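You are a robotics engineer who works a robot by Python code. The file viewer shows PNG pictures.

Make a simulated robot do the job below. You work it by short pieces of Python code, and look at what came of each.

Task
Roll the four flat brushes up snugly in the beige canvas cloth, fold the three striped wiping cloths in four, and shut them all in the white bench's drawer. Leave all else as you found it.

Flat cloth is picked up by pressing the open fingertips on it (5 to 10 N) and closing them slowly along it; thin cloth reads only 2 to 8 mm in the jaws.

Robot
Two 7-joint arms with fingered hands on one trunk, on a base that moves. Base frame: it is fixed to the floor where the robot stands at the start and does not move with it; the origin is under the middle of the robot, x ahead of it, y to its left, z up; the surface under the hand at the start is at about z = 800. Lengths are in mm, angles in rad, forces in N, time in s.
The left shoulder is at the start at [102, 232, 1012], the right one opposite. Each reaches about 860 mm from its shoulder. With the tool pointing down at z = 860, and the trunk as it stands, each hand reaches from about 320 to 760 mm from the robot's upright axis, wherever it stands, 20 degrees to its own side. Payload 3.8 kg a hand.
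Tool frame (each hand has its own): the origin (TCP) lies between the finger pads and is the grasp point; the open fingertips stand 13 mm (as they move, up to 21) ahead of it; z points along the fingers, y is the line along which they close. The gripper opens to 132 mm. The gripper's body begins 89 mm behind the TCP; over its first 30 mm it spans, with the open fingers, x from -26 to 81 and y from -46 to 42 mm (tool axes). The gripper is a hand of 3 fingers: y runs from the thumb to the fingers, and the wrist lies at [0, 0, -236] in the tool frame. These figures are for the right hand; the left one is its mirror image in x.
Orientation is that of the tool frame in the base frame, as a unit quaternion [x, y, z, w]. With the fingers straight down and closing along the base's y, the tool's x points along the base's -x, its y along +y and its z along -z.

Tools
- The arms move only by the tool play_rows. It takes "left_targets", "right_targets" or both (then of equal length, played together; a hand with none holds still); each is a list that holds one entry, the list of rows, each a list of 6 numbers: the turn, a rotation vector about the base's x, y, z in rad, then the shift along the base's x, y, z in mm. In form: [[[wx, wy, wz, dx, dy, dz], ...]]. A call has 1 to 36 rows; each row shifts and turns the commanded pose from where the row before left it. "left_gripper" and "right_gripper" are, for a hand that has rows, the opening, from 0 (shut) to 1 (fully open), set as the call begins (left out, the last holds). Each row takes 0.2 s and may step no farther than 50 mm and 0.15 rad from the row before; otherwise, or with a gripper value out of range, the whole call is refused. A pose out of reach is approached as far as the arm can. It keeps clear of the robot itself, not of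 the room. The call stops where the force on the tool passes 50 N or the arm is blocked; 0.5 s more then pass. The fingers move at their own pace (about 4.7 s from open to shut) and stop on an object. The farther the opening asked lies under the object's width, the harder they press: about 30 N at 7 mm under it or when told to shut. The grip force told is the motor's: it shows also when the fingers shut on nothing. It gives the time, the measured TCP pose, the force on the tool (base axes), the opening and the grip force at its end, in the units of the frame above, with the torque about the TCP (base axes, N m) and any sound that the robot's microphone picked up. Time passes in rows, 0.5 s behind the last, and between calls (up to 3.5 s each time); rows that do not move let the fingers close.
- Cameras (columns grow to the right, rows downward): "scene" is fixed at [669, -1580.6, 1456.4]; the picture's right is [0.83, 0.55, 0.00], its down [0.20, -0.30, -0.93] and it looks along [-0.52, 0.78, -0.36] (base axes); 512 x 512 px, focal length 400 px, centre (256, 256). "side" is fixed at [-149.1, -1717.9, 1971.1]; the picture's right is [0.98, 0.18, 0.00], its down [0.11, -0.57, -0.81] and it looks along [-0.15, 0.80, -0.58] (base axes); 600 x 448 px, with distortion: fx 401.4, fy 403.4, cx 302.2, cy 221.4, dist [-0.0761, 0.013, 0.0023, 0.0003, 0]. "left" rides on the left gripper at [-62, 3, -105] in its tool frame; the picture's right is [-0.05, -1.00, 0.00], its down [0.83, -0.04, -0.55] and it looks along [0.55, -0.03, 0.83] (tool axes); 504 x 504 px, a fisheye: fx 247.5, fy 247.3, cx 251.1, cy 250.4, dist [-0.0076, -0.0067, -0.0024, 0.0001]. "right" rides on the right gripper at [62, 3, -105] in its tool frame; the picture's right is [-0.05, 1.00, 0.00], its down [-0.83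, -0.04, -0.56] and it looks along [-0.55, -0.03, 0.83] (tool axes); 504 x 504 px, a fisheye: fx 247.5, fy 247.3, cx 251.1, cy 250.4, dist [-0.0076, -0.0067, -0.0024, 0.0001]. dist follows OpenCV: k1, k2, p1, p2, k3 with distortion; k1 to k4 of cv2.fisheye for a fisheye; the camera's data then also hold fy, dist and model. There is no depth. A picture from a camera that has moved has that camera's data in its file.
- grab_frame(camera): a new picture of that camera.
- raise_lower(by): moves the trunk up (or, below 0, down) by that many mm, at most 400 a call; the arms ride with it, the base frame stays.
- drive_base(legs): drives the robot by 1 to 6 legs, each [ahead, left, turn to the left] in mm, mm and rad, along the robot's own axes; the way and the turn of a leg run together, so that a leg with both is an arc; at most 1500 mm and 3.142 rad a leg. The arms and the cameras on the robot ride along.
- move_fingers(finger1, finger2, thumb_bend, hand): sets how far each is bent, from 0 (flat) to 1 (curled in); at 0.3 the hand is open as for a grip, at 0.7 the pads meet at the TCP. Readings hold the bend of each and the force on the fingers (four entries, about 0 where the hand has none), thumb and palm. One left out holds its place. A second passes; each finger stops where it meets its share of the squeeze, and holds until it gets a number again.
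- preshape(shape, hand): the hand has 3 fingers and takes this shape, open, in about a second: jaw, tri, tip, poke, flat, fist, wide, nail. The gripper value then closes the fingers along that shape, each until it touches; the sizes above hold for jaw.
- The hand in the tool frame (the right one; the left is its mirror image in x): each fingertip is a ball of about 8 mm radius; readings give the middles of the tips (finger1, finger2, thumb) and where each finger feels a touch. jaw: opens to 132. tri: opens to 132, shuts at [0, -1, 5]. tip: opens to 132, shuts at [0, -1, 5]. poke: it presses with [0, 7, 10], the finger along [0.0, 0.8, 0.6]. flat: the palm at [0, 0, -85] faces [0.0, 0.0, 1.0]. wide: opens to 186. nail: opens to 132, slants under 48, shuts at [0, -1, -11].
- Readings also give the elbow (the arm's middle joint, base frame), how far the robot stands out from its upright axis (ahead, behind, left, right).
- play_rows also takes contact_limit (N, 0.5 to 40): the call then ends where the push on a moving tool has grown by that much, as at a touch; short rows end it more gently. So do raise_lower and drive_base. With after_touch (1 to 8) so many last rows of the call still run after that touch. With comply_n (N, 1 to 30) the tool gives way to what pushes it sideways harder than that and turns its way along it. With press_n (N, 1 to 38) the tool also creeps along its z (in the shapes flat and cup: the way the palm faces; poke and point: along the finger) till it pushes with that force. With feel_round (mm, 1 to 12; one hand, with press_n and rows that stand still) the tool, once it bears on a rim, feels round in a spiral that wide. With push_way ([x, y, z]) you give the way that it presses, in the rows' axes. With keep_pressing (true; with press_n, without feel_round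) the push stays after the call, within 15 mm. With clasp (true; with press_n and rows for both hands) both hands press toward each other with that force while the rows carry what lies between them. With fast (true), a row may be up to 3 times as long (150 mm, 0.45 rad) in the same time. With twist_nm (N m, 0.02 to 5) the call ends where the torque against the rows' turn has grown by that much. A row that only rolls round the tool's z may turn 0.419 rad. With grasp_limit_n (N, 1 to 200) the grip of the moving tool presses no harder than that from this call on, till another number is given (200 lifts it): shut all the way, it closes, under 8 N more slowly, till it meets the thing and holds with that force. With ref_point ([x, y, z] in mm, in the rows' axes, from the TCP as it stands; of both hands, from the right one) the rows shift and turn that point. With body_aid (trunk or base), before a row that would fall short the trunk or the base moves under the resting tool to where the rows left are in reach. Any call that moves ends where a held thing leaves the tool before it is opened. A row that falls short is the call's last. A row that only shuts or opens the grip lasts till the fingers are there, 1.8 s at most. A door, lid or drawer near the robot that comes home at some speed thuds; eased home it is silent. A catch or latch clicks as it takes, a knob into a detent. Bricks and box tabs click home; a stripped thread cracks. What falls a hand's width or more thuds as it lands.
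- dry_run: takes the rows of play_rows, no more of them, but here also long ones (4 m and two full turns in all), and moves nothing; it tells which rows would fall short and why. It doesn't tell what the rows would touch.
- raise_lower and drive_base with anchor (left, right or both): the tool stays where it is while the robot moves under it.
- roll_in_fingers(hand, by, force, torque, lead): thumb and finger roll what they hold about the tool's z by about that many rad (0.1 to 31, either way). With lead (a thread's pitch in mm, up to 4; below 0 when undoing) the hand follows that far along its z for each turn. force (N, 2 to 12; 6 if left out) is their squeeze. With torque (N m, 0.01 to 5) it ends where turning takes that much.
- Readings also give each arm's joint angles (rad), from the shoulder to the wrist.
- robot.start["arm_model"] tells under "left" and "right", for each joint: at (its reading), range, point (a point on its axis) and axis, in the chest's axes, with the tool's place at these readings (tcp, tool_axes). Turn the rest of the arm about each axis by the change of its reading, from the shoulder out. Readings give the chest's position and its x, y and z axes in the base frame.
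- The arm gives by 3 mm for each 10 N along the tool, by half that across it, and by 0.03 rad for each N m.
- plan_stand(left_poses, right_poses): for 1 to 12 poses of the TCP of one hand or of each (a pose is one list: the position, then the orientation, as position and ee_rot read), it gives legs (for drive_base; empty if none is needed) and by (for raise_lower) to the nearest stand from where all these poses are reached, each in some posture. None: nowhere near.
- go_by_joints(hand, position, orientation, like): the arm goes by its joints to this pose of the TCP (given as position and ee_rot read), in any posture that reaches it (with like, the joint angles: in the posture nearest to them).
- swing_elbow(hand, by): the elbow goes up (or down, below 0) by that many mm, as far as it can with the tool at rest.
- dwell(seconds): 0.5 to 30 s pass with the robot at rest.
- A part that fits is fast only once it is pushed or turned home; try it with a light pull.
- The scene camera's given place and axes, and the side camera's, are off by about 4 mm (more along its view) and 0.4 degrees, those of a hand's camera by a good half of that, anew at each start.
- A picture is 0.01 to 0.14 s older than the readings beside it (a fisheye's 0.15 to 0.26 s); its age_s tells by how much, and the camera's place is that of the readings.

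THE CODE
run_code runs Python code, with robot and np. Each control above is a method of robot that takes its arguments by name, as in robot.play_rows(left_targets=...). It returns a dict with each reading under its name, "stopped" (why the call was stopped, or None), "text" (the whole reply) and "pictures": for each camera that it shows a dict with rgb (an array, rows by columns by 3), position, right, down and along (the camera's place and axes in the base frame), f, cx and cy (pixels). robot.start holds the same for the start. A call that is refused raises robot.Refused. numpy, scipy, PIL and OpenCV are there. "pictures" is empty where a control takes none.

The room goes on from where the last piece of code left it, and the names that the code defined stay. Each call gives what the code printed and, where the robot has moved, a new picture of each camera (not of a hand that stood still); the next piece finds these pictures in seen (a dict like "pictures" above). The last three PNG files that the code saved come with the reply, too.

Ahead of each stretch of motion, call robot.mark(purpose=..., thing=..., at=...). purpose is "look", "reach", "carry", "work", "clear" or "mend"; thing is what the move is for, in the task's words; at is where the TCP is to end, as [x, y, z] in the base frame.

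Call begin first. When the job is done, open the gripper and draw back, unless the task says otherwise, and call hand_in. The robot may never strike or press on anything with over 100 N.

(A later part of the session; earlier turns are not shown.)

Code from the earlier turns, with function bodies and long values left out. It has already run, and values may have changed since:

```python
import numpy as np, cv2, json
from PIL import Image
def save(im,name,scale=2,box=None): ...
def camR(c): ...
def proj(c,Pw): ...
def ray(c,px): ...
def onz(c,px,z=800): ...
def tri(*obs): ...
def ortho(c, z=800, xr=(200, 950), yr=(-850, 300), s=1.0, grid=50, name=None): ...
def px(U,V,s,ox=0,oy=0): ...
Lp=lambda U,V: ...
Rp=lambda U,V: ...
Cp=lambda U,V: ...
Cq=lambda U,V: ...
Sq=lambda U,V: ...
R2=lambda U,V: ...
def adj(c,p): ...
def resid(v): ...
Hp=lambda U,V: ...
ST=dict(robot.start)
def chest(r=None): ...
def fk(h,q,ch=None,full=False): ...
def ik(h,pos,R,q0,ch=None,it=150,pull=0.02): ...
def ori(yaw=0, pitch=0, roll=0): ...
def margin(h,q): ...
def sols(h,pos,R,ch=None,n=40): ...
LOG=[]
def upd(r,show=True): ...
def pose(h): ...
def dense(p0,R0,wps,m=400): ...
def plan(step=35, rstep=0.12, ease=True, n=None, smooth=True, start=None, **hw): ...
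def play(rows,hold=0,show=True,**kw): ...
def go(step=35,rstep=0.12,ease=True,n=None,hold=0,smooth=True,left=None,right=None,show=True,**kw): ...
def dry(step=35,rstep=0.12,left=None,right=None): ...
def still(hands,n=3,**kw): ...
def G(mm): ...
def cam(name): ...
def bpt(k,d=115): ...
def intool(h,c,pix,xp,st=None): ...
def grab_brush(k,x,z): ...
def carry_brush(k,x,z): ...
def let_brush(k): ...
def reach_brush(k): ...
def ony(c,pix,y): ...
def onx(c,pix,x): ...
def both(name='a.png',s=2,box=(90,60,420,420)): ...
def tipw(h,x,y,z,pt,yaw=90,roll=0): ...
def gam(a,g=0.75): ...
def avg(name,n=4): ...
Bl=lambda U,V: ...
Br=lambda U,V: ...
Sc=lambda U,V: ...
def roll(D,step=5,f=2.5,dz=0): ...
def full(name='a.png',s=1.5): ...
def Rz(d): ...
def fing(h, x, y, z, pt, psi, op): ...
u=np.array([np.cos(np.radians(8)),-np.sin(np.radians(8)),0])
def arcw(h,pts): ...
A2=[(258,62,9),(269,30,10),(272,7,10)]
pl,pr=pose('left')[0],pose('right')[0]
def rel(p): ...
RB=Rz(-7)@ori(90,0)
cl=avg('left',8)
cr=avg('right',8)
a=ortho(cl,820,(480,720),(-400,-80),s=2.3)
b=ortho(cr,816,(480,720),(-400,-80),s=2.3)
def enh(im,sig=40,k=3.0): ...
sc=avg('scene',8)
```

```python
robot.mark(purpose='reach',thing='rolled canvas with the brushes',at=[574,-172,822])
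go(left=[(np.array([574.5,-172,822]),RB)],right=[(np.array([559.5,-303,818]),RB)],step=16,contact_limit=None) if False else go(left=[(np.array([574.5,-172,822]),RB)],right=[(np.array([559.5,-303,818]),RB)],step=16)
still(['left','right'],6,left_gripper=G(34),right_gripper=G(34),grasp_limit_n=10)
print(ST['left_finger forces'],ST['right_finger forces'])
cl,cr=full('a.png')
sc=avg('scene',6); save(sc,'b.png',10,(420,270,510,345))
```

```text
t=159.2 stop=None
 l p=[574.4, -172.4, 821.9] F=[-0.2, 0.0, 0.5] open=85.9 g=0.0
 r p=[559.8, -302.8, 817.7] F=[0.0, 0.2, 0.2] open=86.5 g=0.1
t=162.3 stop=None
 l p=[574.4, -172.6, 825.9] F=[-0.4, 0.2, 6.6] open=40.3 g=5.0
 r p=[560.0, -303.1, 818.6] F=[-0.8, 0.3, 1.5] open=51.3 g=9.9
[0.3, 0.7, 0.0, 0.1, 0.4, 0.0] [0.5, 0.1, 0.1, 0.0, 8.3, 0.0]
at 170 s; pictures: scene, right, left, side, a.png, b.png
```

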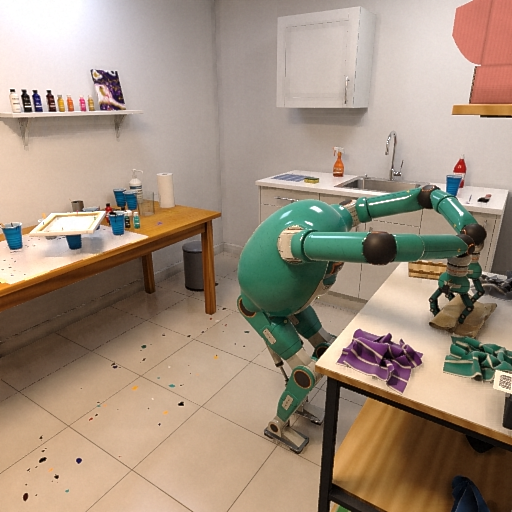

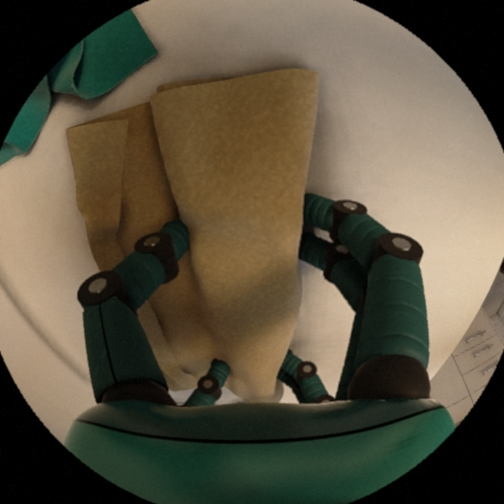

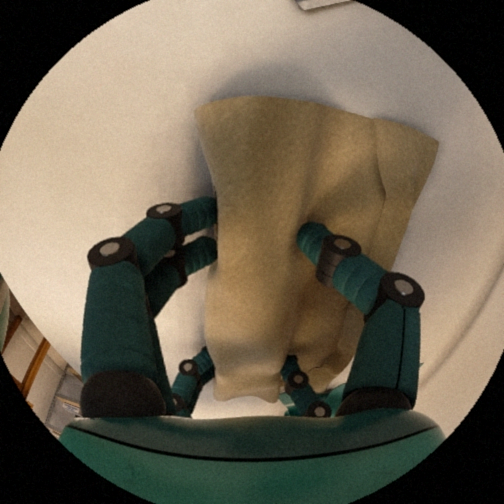

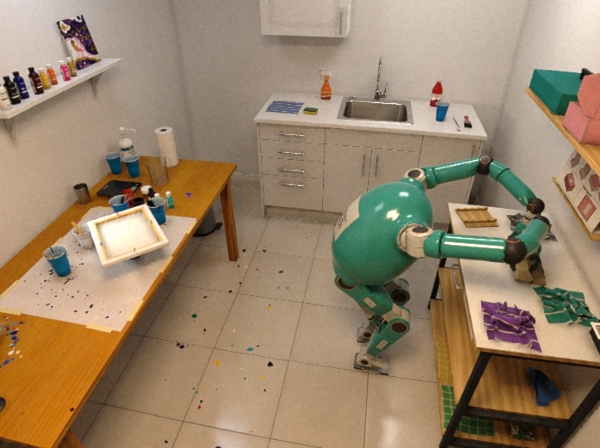

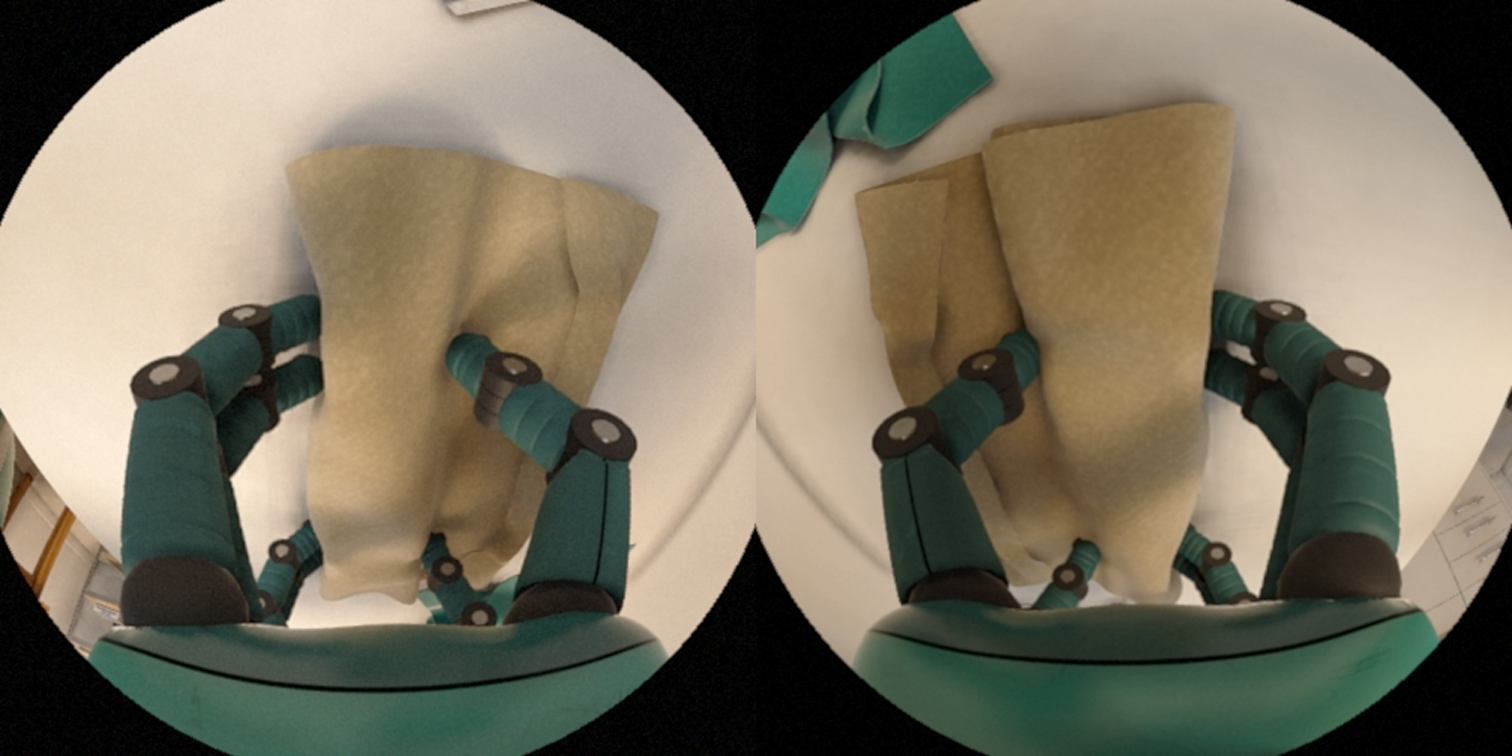

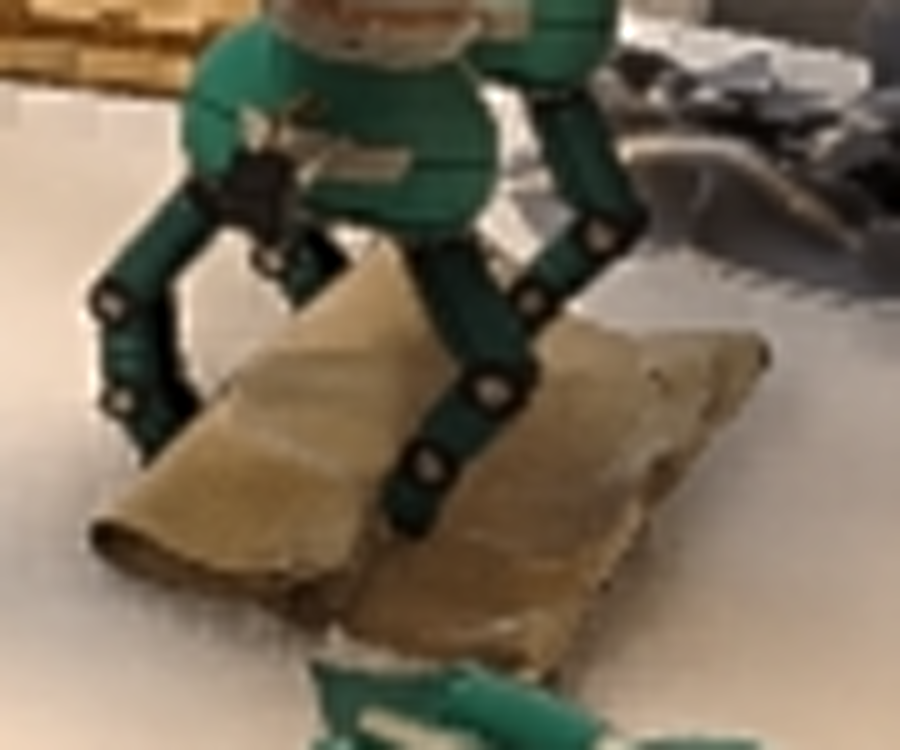

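```python
r=robot.grab_frame(camera='side'); 
print([k for k in r.keys()])
r=upd(robot.dwell(seconds=0.5))
for h in('left','right'): print(ST[h+'_finger forces'],ST[h+'_fingertips'],ST[h+'_bend'],r.get(h+'_touch'))
sd=avg('side',4); save(sd,'b.png',8,(470,210,580,300))
```

```text
['stopped', 'text', 'taken', 'pictures']
t=176.2 stop=None
 l p=[574.6, -172.6, 825.9] F=[-0.2, 0.2, 6.5] open=39.8 g=4.9
 r p=[560.1, -303.2, 818.5] F=[-0.6, 0.2, 1.3] open=51.5 g=10.3
[0.1, 0.5, 0.1, 0.1, 0.4, 0.0] [[-12.6, 24.1, 5.0], [11.8, 25.1, 4.7], [-0.5, -30.3, 2.9]] [0.6, 0.6, 0.56] [None, [11.4, 19.4, 9.4], [0.4, -25.4, 9.5]]
[0.6, 0.1, 0.0, 0.0, 9.4, 0.1] [[11.8, 29.9, 5.1], [-12.1, 29.0, 6.2], [0.0, -40.2, 4.3]] [0.57, 0.57, 0.52] [[11.8, 22.8, 5.6], None, [0.5, -32.4, 5.3]]
at 179 s; pictures: scene, side, b.png
```

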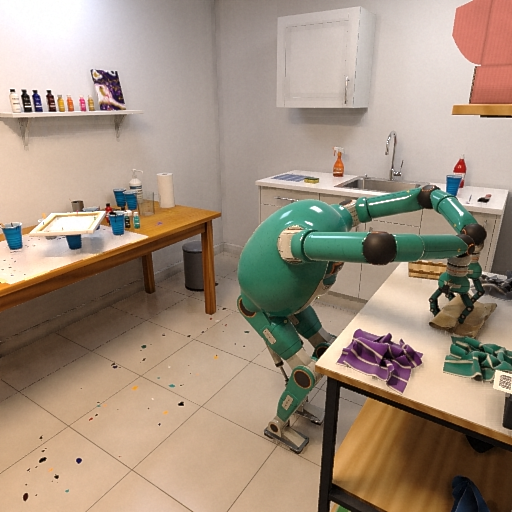

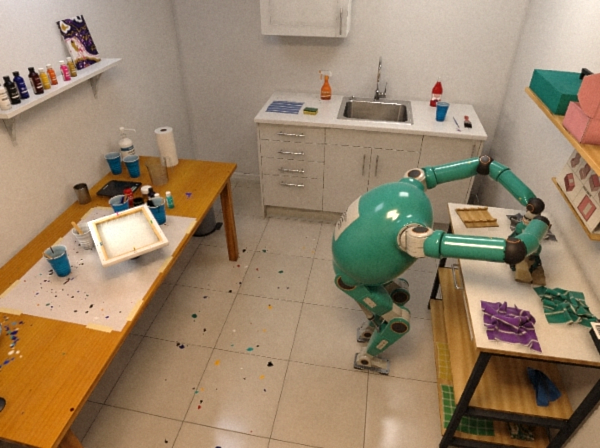

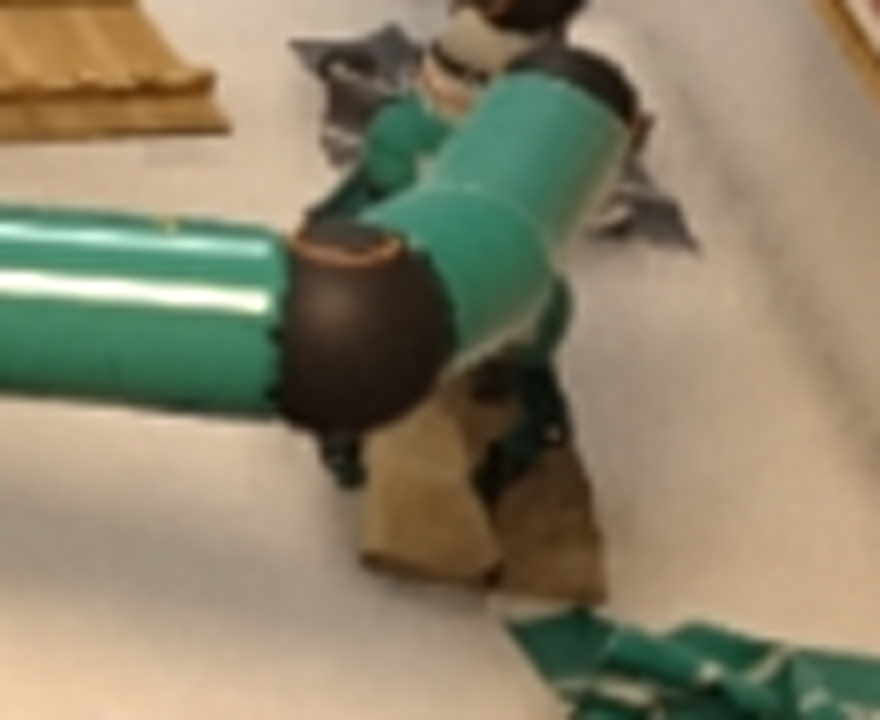

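```python
still(['left'],5,left_gripper=G(18),grasp_limit_n=13)
for h in('left',): print(ST[h+'_finger forces'],ST[h+'_fingertips'],ST.get(h+'_touch'))
cl,cr=full('a.png')
```

```text
t=184.7 stop=None
 l p=[574.7, -172.6, 825.9] F=[-0.2, 0.3, 6.6] open=39.1 g=5.0
 r p=[560.1, -303.2, 818.5] F=[-0.5, 0.1, 1.6] open=51.7 g=9.6
[0.2, 0.3, 0.0, 0.0, 0.4, 0.0] [[-11.9, 23.2, 5.0], [11.8, 25.1, 4.7], [-0.5, -30.3, 2.9]] [None, [12.0, 17.7, 8.6], [0.7, -24.2, 9.7]]
at 189 s; pictures: scene, side, a.png
```

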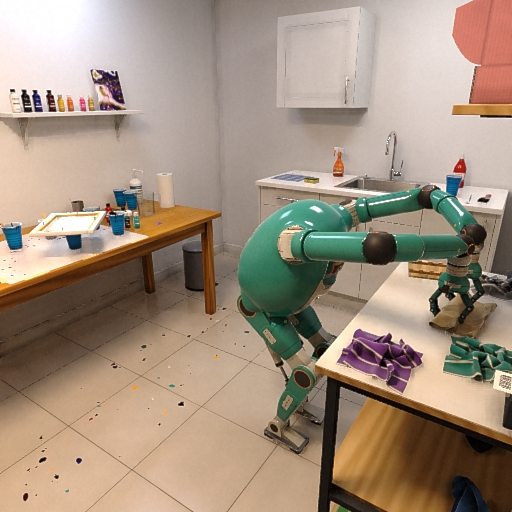

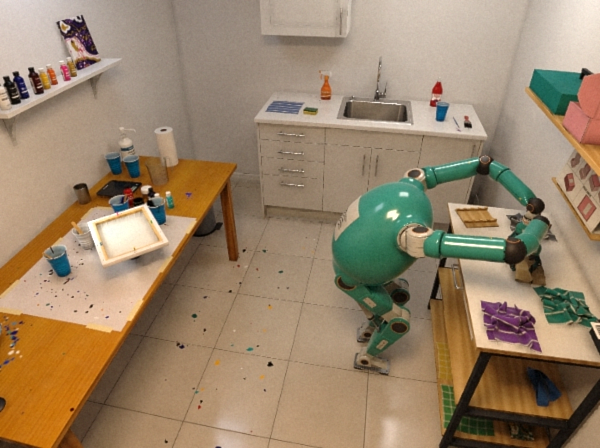

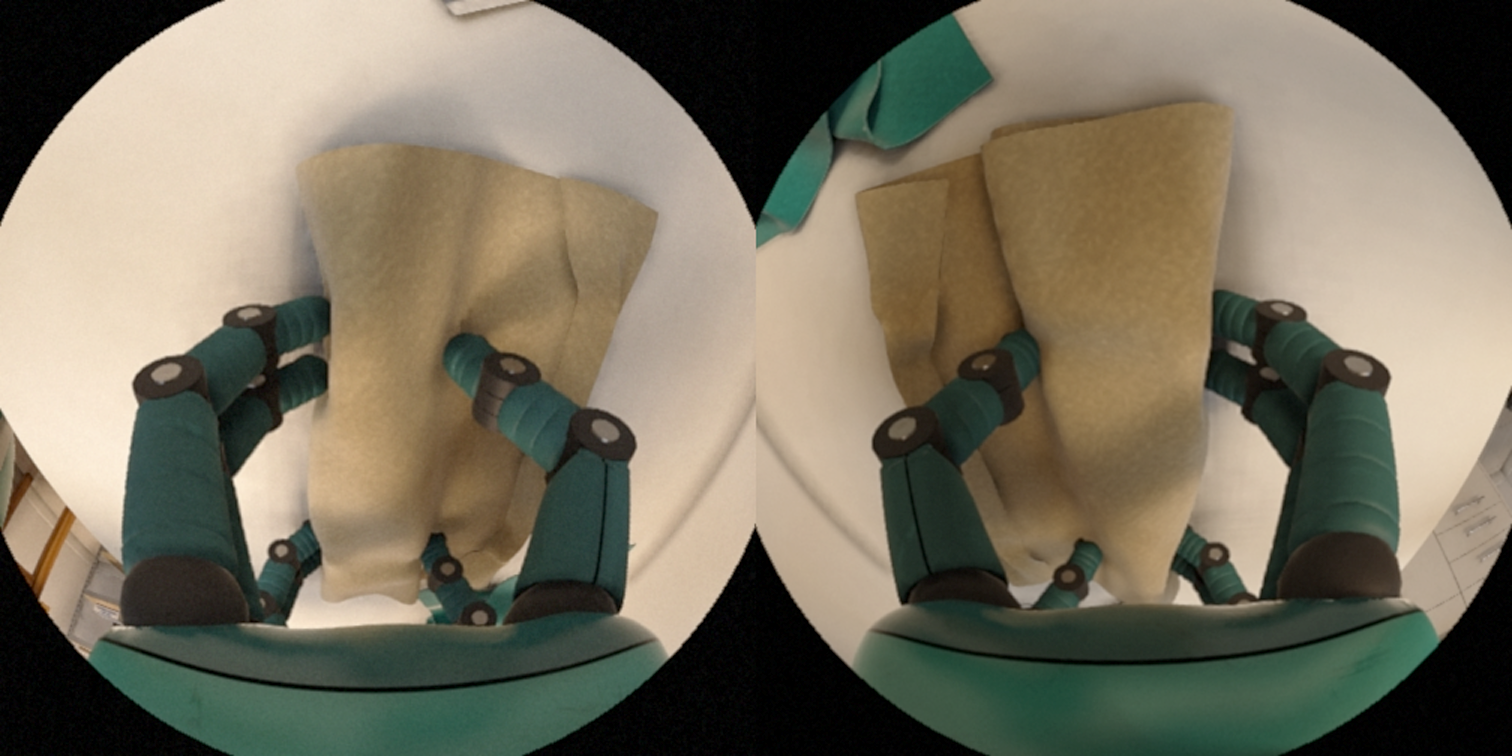

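```python
robot.mark(purpose='work',thing='rolled canvas with the brushes',at=[575,-172,850])
pl,pr=pose('left')[0],pose('right')[0]
go(left=[(np.array([pl[0],pl[1],848]),RB)],right=[(np.array([pr[0],pr[1],842]),RB)],step=7)
for h in('left','right'): print(ST[h+'_finger forces'],ST[h+'_fingertips'],ST.get(h+'_touch'))
cl,cr=full('a.png')
sc=avg('scene',4); save(sc,'b.png',10,(420,270,510,345))
```

```text
t=191.2 stop=stopped in row 5 (left hand): the held thing left the tool; the commanded pose is now the measured one
 l p=[574.3, -172.7, 843.7] F=[0.1, -0.1, 0.0] open=18.9 g=0.1
 r p=[560.6, -303.5, 840.9] F=[-0.3, 0.4, 0.1] open=32.3 g=0.1
[0.0, 0.1, 0.1, 0.1, 0.0, 0.0] [[-12.3, 16.2, 5.2], [11.9, 16.1, 4.6], [-0.1, -19.5, 4.3]] [None, [12.0, 17.7, 8.6], [0.7, -24.2, 9.7]]
[0.0, 0.1, 0.1, 0.1, 0.0, 0.1] [[12.1, 19.0, 4.0], [-12.2, 18.6, 4.3], [0.3, -25.3, 3.1]] [[11.9, 22.5, 5.8], None, [-0.5, -33.0, 4.4]]
at 191 s; pictures: scene, right, left, side, a.png, b.png
```

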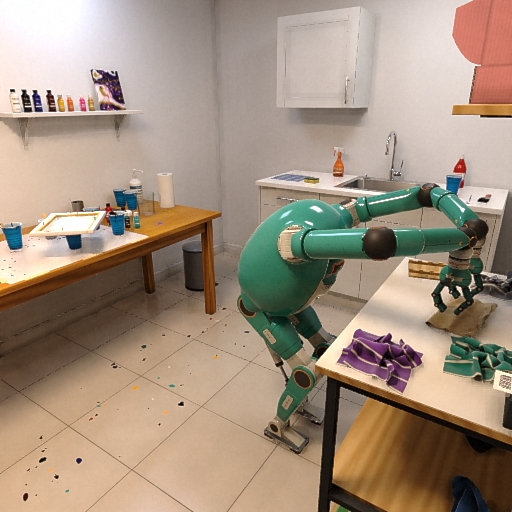

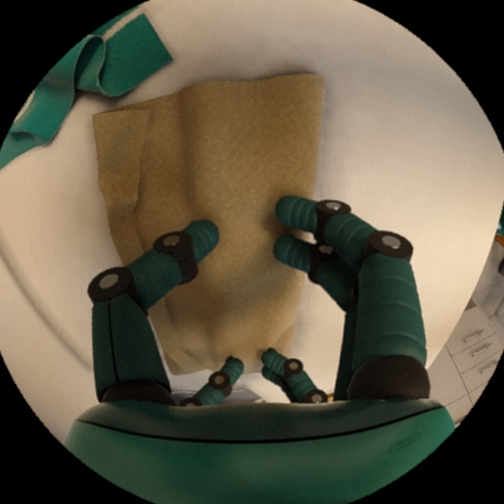

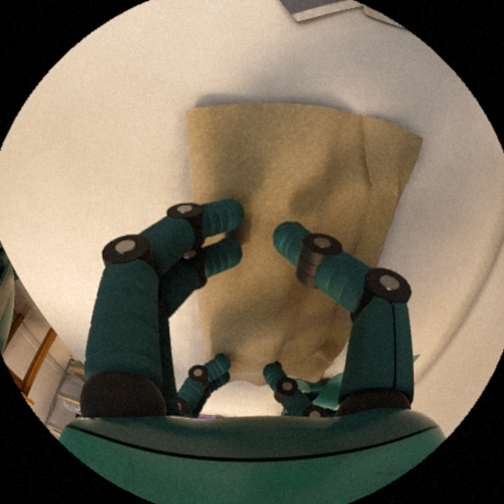

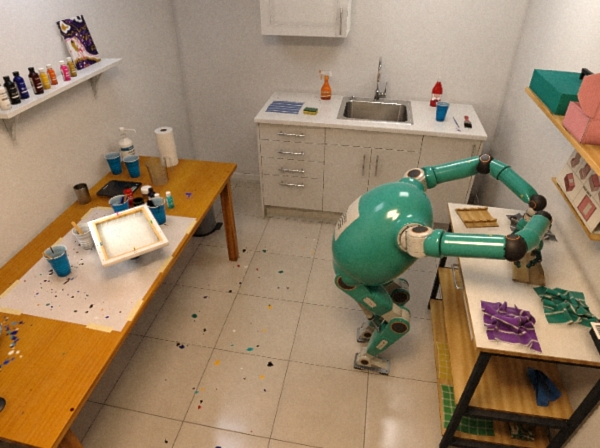

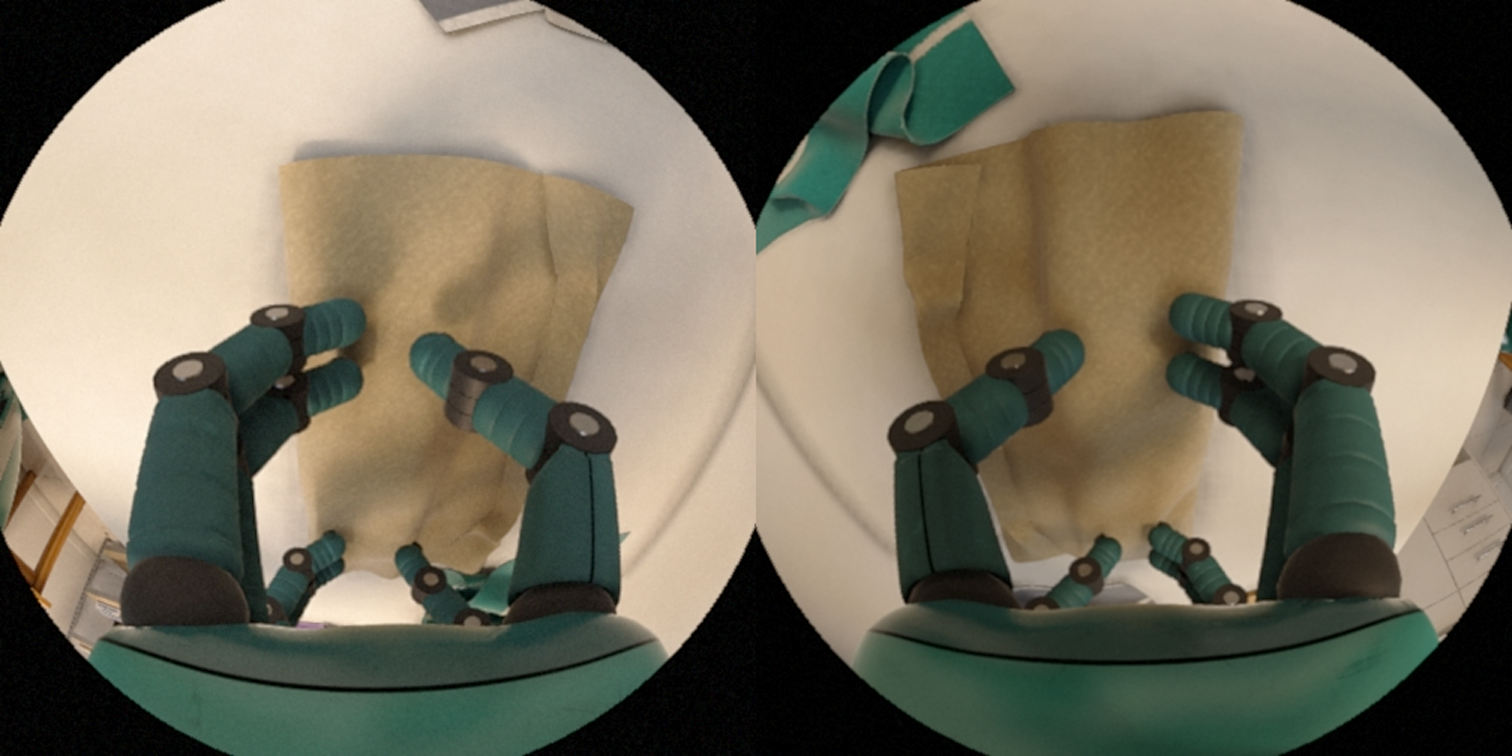

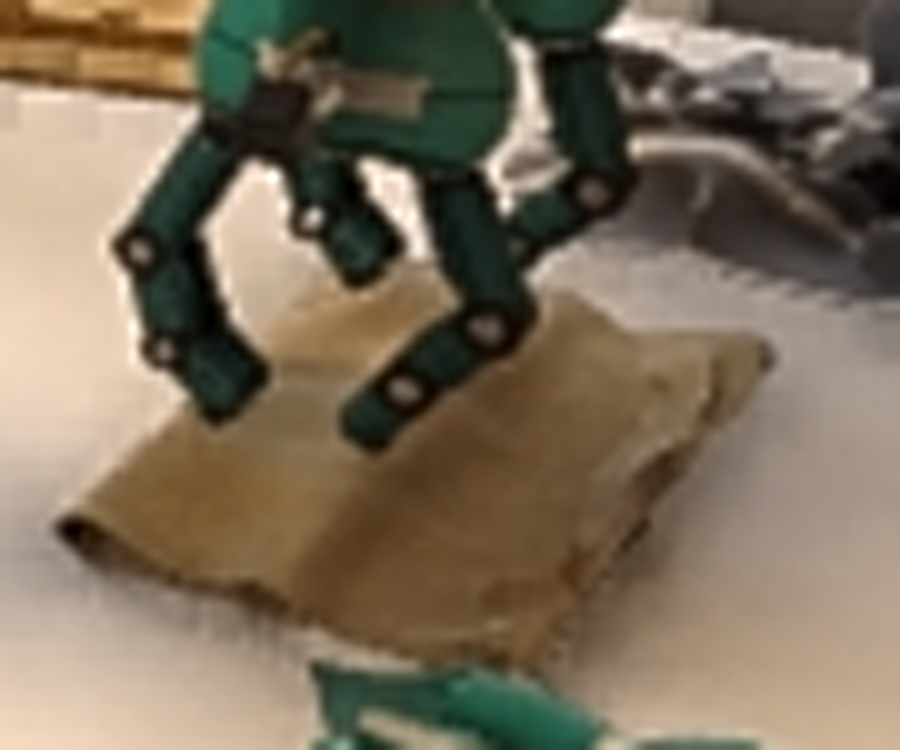

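```python
for i,l in enumerate(LOG):
    print(i,l.get('clock'),[ (h[0],l.get(h+'_shape'),np.round(l.get(h+'_position',[0,0,0])).tolist(),l.get(h+'_opening'),l.get(h+'_grasp_force')) for h in('left','right')])
print(robot.start.keys())
cl=avg('left',6); cr=avg('right',6)
a=ortho(cl,820,(480,720),(-400,-80),s=2.3); b=ortho(cr,816,(480,720),(-400,-80),s=2.3)
Image.fromarray(np.hstack([enh(a,30,5),enh(b,30,5)])).save('c.png')
```

```text
', 'jaw', [372.0, 63.0, 885.0], 29.6, 0.1), ('r', 'jaw', [341.0, -456.0, 1029.0], 131.9, 0.1)]
2 9.8 [('l', 'jaw', [370.0, 63.0, 835.0], 26.2, 0.0), ('r', 'jaw', [341.0, -456.0, 1029.0], 131.9, 0.1)]
3 11.7 [('l', 'jaw', [370.0, 63.0, 835.0], 10.4, 10.5), ('r', 'jaw', [341.0, -456.0, 1029.0], 131.9, 0.1)]
4 15.1 [('l', 'jaw', [577.0, -228.0, 832.0], 10.4, 10.0), ('r', 'jaw', [341.0, -456.0, 1029.0], 131.9, 0.1)]
5 16.7 [('l', 'jaw', [577.0, -227.0, 820.0], 10.5, 9.8), ('r', 'jaw', [341.0, -456.0, 1029.0], 131.9, 0.1)]
6 17.8 [('l', 'jaw', [577.0, -227.0, 826.0], 23.5, 0.0), ('r', 'jaw', [341.0, -456.0, 1029.0], 131.9, 0.0)]
7 21.2 [('l', 'jaw', [407.0, 73.0, 836.0], 23.5, 0.1), ('r', 'jaw', [341.0, -456.0, 1029.0], 131.9, 0.0)]
8 22.8 [('l', 'jaw', [408.0, 73.0, 836.0], 7.0, 9.8), ('r', 'jaw', [341.0, -456.0, 1029.0], 131.9, 0.0)]
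9 26.2 [('l', 'jaw', [564.0, -227.0, 833.0], 6.6, 9.4), ('r', 'jaw', [341.0, -456.0, 1029.0], 131.9, 0.1)]
10 28.2 [('l', 'jaw', [564.0, -227.0, 838.0], 22.6, 0.0), ('r', 'jaw', [341.0, -456.0, 1029.0], 131.9, 0.1)]
11 31.6 [('l', 'jaw', [447.0, 85.0, 834.0], 22.8, 0.1), ('r', 'jaw', [341.0, -456.0, 1029.0], 131.9, 0.0)]
12 33.2 [('l', 'jaw', [447.0, 85.0, 834.0], 7.8, 9.8), ('r', 'jaw', [341.0, -456.0, 1029.0], 131.9, 0.1)]
13 36.7 [('l', 'jaw', [566.0, -226.0, 833.0], 7.8, 9.8), ('r', 'jaw', [341.0, -456.0, 1029.0], 131.9, 0.0)]
14 38.7 [('l', 'jaw', [566.0, -226.0, 839.0], 24.5, 0.0), ('r', 'jaw', [341.0, -456.0, 1029.0], 131.9, 0.0)]
15 41.8 [('l', 'jaw', [486.0, 95.0, 833.0], 24.5, 0.0), ('r', 'jaw', [341.0, -456.0, 1028.0], 131.9, 0.0)]
16 43.6 [('l', 'jaw', [486.0, 95.0, 834.0], 7.5, 9.8), ('r', 'jaw', [341.0, -456.0, 1029.0], 131.9, 0.1)]
17 46.9 [('l', 'jaw', [560.0, -226.0, 840.0], 7.5, 9.7), ('r', 'jaw', [341.0, -456.0, 1029.0], 131.9, 0.1)]
18 47.6 [('l', 'jaw', [562.0, -225.0, 836.0], 7.5, 9.9), ('r', 'jaw', [341.0, -456.0, 1029.0], 131.9, 0.1)]
19 49.7 [('l', 'jaw', [561.0, -225.0, 840.0], 23.5, 0.1), ('r', 'jaw', [341.0, -456.0, 1029.0], 131.9, 0.0)]
20 54.5 [('l', 'jaw', [561.0, -225.0, 840.0], 23.5, 0.1), ('r', 'jaw', [470.0, -400.0, 970.0], 131.9, 0.0)]
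21 58.1 [('l', 'jaw', [626.0, -152.0, 845.0], 34.3, 0.0), ('r', 'jaw', [627.0, -292.0, 845.0], 34.7, 0.1)]
22 59.4 [('l', 'jaw', [626.0, -152.0, 822.0], 34.3, 0.1), ('r', 'jaw', [626.0, -292.0, 820.0], 34.7, 0.0)]
23 60.9 [('l', 'jaw', [626.0, -152.0, 821.0], 34.3, 0.0), ('r', 'jaw', [626.0, -292.0, 817.0], 34.3, 0.0)]
24 64.8 [('l', 'jaw', [626.0, -154.0, 821.0], 0.0, 25.3), ('r', 'jaw', [627.0, -290.0, 817.0], 0.0, 24.6)]
25 67.7 [('l', 'jaw', [552.0, -153.0, 844.0], 0.0, 25.0), ('r', 'jaw', [551.0, -291.0, 842.0], 0.0, 24.7)]
26 69.4 [('l', 'jaw', [534.0, -153.0, 835.0], 0.0, 24.6), ('r', 'jaw', [535.0, -290.0, 832.0], 0.0, 25.1)]
27 72.6 [('l', 'jaw', [509.0, -151.0, 848.0], 21.1, 0.0), ('r', 'jaw', [510.0, -294.0, 843.0], 19.0, 0.0)]
28 75.1 [('l', 'jaw', [603.0, -181.0, 880.0], 34.3, 0.0), ('r', 'jaw', [631.0, -321.0, 876.0], 32.1, 0.0)]
29 76.7 [('l', 'jaw', [603.0, -181.0, 880.0], 34.3, 0.0), ('r', 'jaw', [645.0, -313.0, 821.0], 29.2, 0.0)]
30 77.6 [('l', 'jaw', [603.0, -181.0, 880.0], 34.3, 0.1), ('r', 'jaw', [645.0, -313.0, 817.0], 28.6, 0.0)]
31 80.8 [('l', 'jaw', [603.0, -181.0, 881.0], 34.3, 0.0), ('r', 'jaw', [645.0, -313.0, 818.0], 0.0, 24.9)]
32 82.8 [('l', 'jaw', [603.0, -181.0, 881.0], 34.3, 0.1), ('r', 'jaw', [575.0, -320.0, 877.0], 0.0, 24.6)]
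33 85.7 [('l', 'jaw', [580.0, -181.0, 854.0], 24.1, 0.0), ('r', 'jaw', [575.0, -320.0, 876.0], 0.0, 25.1)]
34 87.9 [('l', 'jaw', [590.0, -169.0, 835.0], 32.6, 0.0), ('r', 'jaw', [575.0, -320.0, 876.0], 0.0, 25.3)]
35 89.8 [('l', 'jaw', [591.0, -168.0, 834.0], 0.0, 20.2), ('r', 'jaw', [575.0, -321.0, 876.0], 0.0, 25.3)]
36 93.2 [('l', 'jaw', [509.0, -168.0, 831.0], 0.0, 20.1), ('r', 'jaw', [497.0, -319.0, 828.0], 0.0, 25.2)]
37 95.1 [('l', 'jaw', [487.0, -167.0, 836.0], 21.2, 0.0), ('r', 'jaw', [497.0, -319.0, 828.0], 0.0, 25.4)]
38 98.3 [('l', 'jaw', [487.0, -168.0, 837.0], 20.9, 0.1), ('r', 'jaw', [497.0, -319.0, 829.0], 0.0, 24.3)]
39 100.1 [('l', 'jaw', [487.0, -168.0, 837.0], 20.9, 0.1), ('r', 'jaw', [466.0, -304.0, 834.0], 21.1, 0.0)]
40 102.1 [('l', 'jaw', [584.0, -158.0, 866.0], 20.9, 0.0), ('r', 'jaw', [585.0, -276.0, 862.0], 21.1, 0.0)]
41 104.2 [('l', 'jaw', [584.0, -158.0, 860.0], 19.6, 0.1), ('r', 'jaw', [584.0, -276.0, 859.0], 20.2, 0.2)]
42 106.3 [('l', 'jaw', [544.0, -158.0, 859.0], 22.3, 0.0), ('r', 'jaw', [545.0, -275.0, 860.0], 20.9, 0.0)]
43 108.9 [('l', 'jaw', [518.0, -238.0, 868.0], 21.2, 0.0), ('r', 'jaw', [396.0, -208.0, 840.0], 21.2, 0.1)]
44 111.0 [('l', 'jaw', [518.0, -238.0, 868.0], 21.2, 0.1), ('r', 'jaw', [396.0, -207.0, 832.0], 20.4, 0.0)]
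45 112.9 [('l', 'jaw', [514.0, -238.0, 852.0], 20.9, 0.0), ('r', 'jaw', [396.0, -207.0, 833.0], 20.7, 0.0)]
46 116.0 [('l', 'jaw', [568.0, -246.0, 851.0], 20.2, 0.0), ('r', 'jaw', [396.0, -207.0, 833.0], 20.7, 0.0)]
47 118.6 [('l', 'jaw', [616.0, -253.0, 850.0], 20.9, 0.1), ('r', 'jaw', [396.0, -207.0, 833.0], 21.1, 0.1)]
48 120.9 [('l', 'jaw', [488.0, -255.0, 834.0], 44.4, 0.1), ('r', 'jaw', [396.0, -207.0, 833.0], 21.1, 0.1)]
49 123.0 [('l', 'jaw', [531.0, -259.0, 837.0], 44.5, 0.1), ('r', 'jaw', [396.0, -207.0, 833.0], 21.1, 0.1)]
50 124.9 [('l', 'jaw', [556.0, -260.0, 841.0], 44.5, 0.1), ('r', 'jaw', [396.0, -207.0, 833.0], 20.2, 0.0)]
51 126.5 [('l', 'jaw', [561.0, -168.0, 842.0], 44.5, 0.1), ('r', 'jaw', [396.0, -207.0, 833.0], 20.9, 0.0)]
52 127.5 [('l', 'jaw', [573.0, -169.0, 842.0], 44.5, 0.0), ('r', 'jaw', [396.0, -207.0, 833.0], 20.9, 0.1)]
53 129.4 [('l', 'jaw', [634.0, -250.0, 859.0], 44.5, 0.0), ('r', 'jaw', [396.0, -207.0, 833.0], 21.1, 0.1)]
54 130.9 [('l', 'jaw', [634.0, -250.0, 854.0], 43.5, 0.0), ('r', 'jaw', [396.0, -207.0, 833.0], 20.7, 0.1)]
55 132.8 [('l', 'jaw', [608.0, -247.0, 857.0], 45.1, 0.0), ('r', 'jaw', [396.0, -207.0, 833.0], 20.9, 0.0)]
56 135.7 [('l', 'jaw', [391.0, -141.0, 860.0], 30.9, 0.1), ('r', 'jaw', [366.0, -286.0, 854.0], 29.8, 0.1)]
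57 139.3 [('l', 'jaw', [393.0, -143.0, 859.0], 30.9, 0.0), ('r', 'jaw', [367.0, -286.0, 854.0], 29.8, 0.0)]
58 140.5 [('l', 'jaw', [393.0, -143.0, 824.0], 30.9, 0.0), ('r', 'jaw', [372.0, -286.0, 820.0], 29.8, 0.0)]
59 142.0 [('l', 'jaw', [393.0, -143.0, 819.0], 29.9, 0.1), ('r', 'jaw', [372.0, -286.0, 816.0], 30.4, 0.1)]
60 145.6 [('l', 'jaw', [393.0, -144.0, 819.0], 0.0, 25.0), ('r', 'jaw', [372.0, -286.0, 817.0], 0.0, 25.8)]
61 149.1 [('l', 'jaw', [628.0, -176.0, 908.0], 0.0, 25.0), ('r', 'jaw', [607.0, -319.0, 906.0], 0.0, 25.1)]
62 154.2 [('l', 'jaw', [664.0, -181.0, 825.0], 0.0, 24.7), ('r', 'jaw', [641.0, -323.0, 824.0], 0.0, 25.2)]
63 155.8 [('l', 'jaw', [698.0, -187.0, 848.0], 41.1, 0.1), ('r', 'jaw', [677.0, -328.0, 846.0], 40.6, 0.1)]
64 157.8 [('l', 'jaw', [571.0, -172.0, 868.0], 85.9, 0.0), ('r', 'jaw', [554.0, -304.0, 864.0], 86.5, 0.1)]
65 159.2 [('l', 'jaw', [574.0, -172.0, 822.0], 85.9, 0.0), ('r', 'jaw', [560.0, -303.0, 818.0], 86.5, 0.1)]
66 162.3 [('l', 'jaw', [574.0, -173.0, 826.0], 40.3, 5.0), ('r', 'jaw', [560.0, -303.0, 819.0], 51.3, 9.9)]
67 176.2 [('l', 'jaw', [575.0, -173.0, 826.0], 39.8, 4.9), ('r', 'jaw', [560.0, -303.0, 818.0], 51.5, 10.3)]
68 184.7 [('l', 'jaw', [575.0, -173.0, 826.0], 39.1, 5.0), ('r', 'jaw', [560.0, -303.0, 818.0], 51.7, 9.6)]
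69 191.2 [('l', 'jaw', [574.0, -173.0, 844.0], 18.9, 0.1), ('r', 'jaw', [561.0, -304.0, 841.0], 32.3, 0.1)]
dict_keys(['stopped', 'text', 'clock', 'left_position', 'left_ee_rot', 'left_force', 'left_wrist_torque', 'left_opening', 'left_grasp_force', 'left_shape', 'left_bend', 'left_finger forces', 'left_fingertips', 'left_joint angles', 'left_elbow', 'right_position', 'right_ee_rot', 'right_force', 'right_wrist_torque', 'right_opening', 'right_grasp_force', 'right_shape', 'right_bend', 'right_finger forces', 'right_fingertips', 'right_joint angles', 'right_elbow', 'trunk travel left (down, up)', 'robot x, y, heading', 'stands out', 'chest position', 'chest axes', 'pictures', 'arm_model'])
at 191 s; pictures: c.png
```

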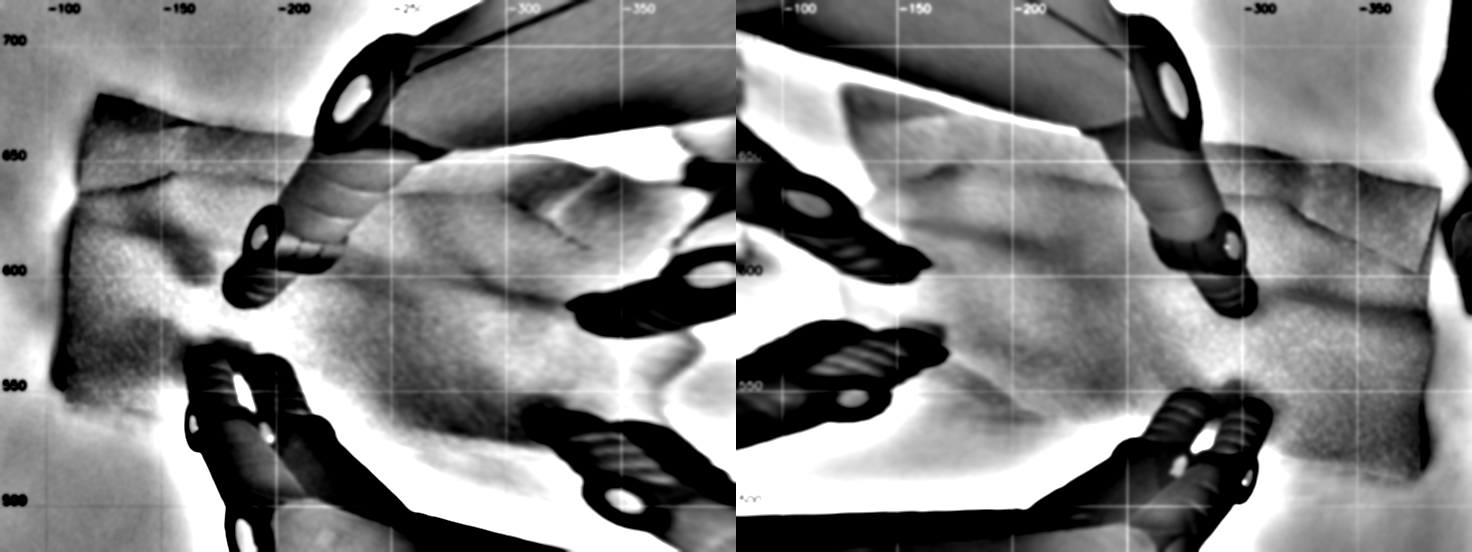

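```python
robot.mark(purpose='mend',thing='rolled canvas with the brushes',at=[582,-148,821])
RB=Rz(-8)@ori(90,0)
go(left=[(np.array([578,-160,848]),RB),(np.array([582,-148,846]),RB)],right=[(np.array([562,-290,845]),RB),(np.array([564,-275,843]),RB)],n=11,ease=False,left_gripper=G(96),right_gripper=G(90))
go(left=[(np.array([582,-148,822]),RB)],right=[(np.array([564,-275,818.5]),RB)],step=14)
cl,cr=full('a.png')
```

```text
t=194.2 stop=None
 l p=[581.9, -147.5, 845.5] F=[0.0, 0.7, 0.5] open=94.4 g=0.0
 r p=[563.8, -274.9, 843.0] F=[-0.1, 0.1, 0.0] open=86.9 g=0.0
t=195.4 stop=None
 l p=[582.4, -147.9, 822.5] F=[0.1, 0.1, -0.2] open=94.4 g=0.1
 r p=[563.6, -275.0, 819.1] F=[-0.3, 0.4, 0.1] open=86.9 g=0.1
at 195 s; pictures: scene, right, left, side, a.png
```

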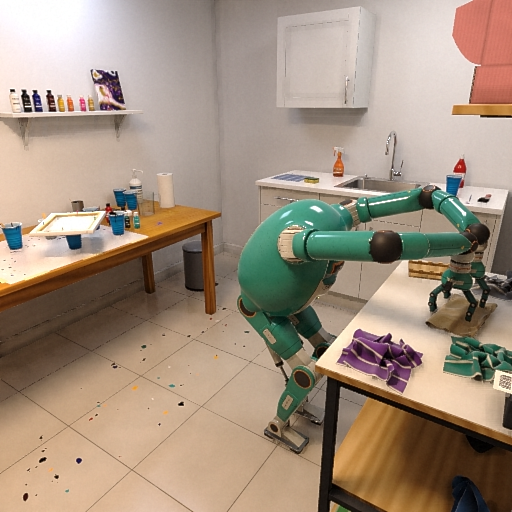

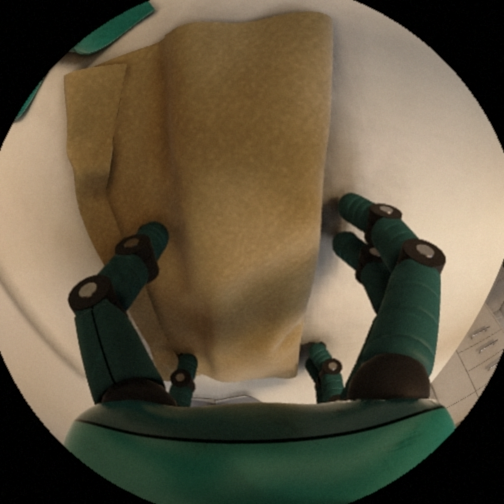

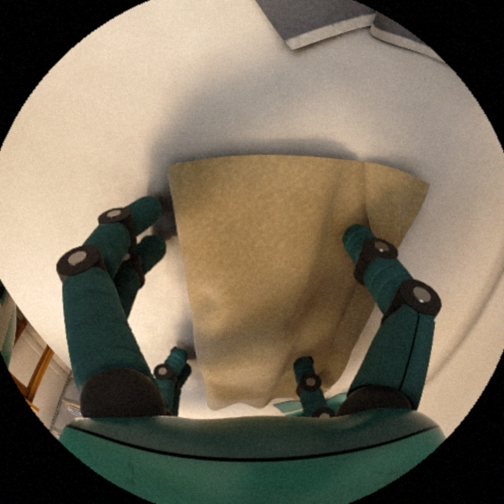

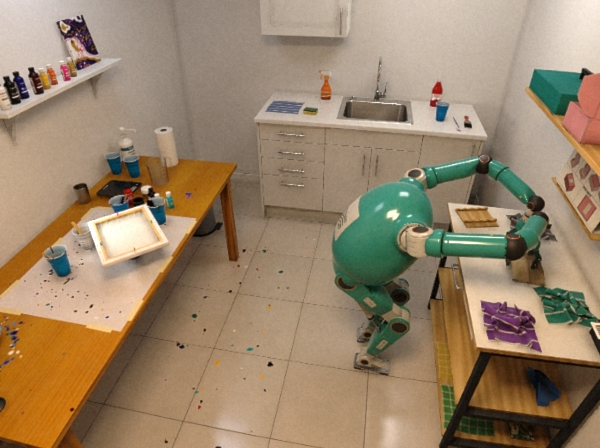

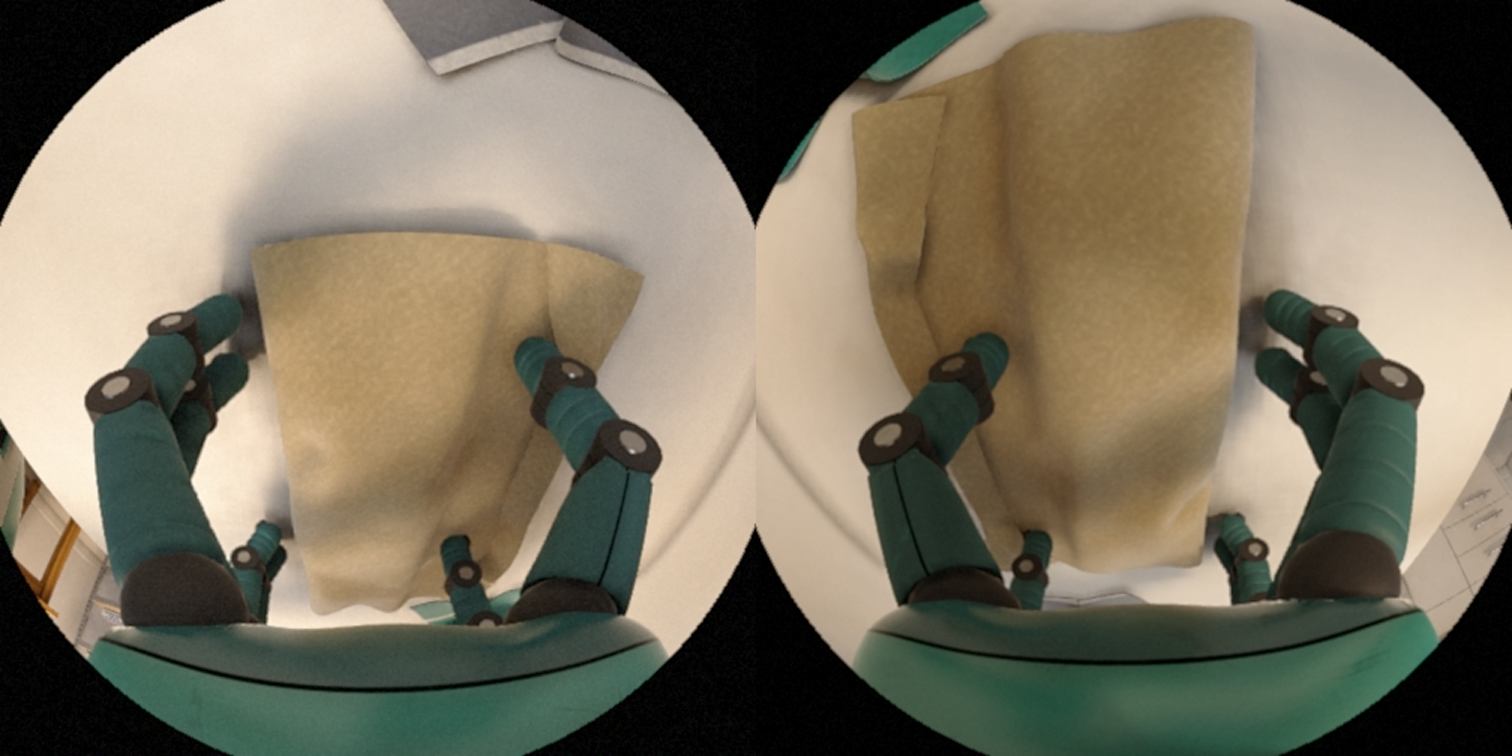

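```python
still('left',4,press_n=5)
still('left',16,press_n=5,left_gripper=0,grasp_limit_n=25)
for h in('left',): print(ST[h+'_finger forces'],ST[h+'_fingertips'],ST.get(h+'_touch'))
cl,cr=full('a.png')
sc=avg('scene',4); save(sc,'b.png',10,(420,270,510,345))
```

```text
t=196.3 stop=None
 l p=[582.2, -148.1, 819.6] F=[0.5, 0.7, 5.8] open=94.4 g=0.0
 r p=[563.4, -274.8, 819.3] F=[-0.2, 0.3, 0.1] open=86.9 g=0.1
t=204.5 stop=None
 l p=[582.1, -148.6, 820.4] F=[-1.0, 0.8, 5.0] open=16.7 g=24.9
 r p=[563.4, -274.8, 819.4] F=[0.0, 0.3, 0.1] open=87.0 g=0.0
[0.1, 0.2, 0.0, 0.0, 0.4, 0.0] [[-12.5, -7.3, 2.1], [11.7, -6.5, 1.0], [-0.1, -31.9, 2.4]] [None, None, [1.1, -23.7, -3.3]]
at 207 s; pictures: scene, left, side, a.png, b.png
```

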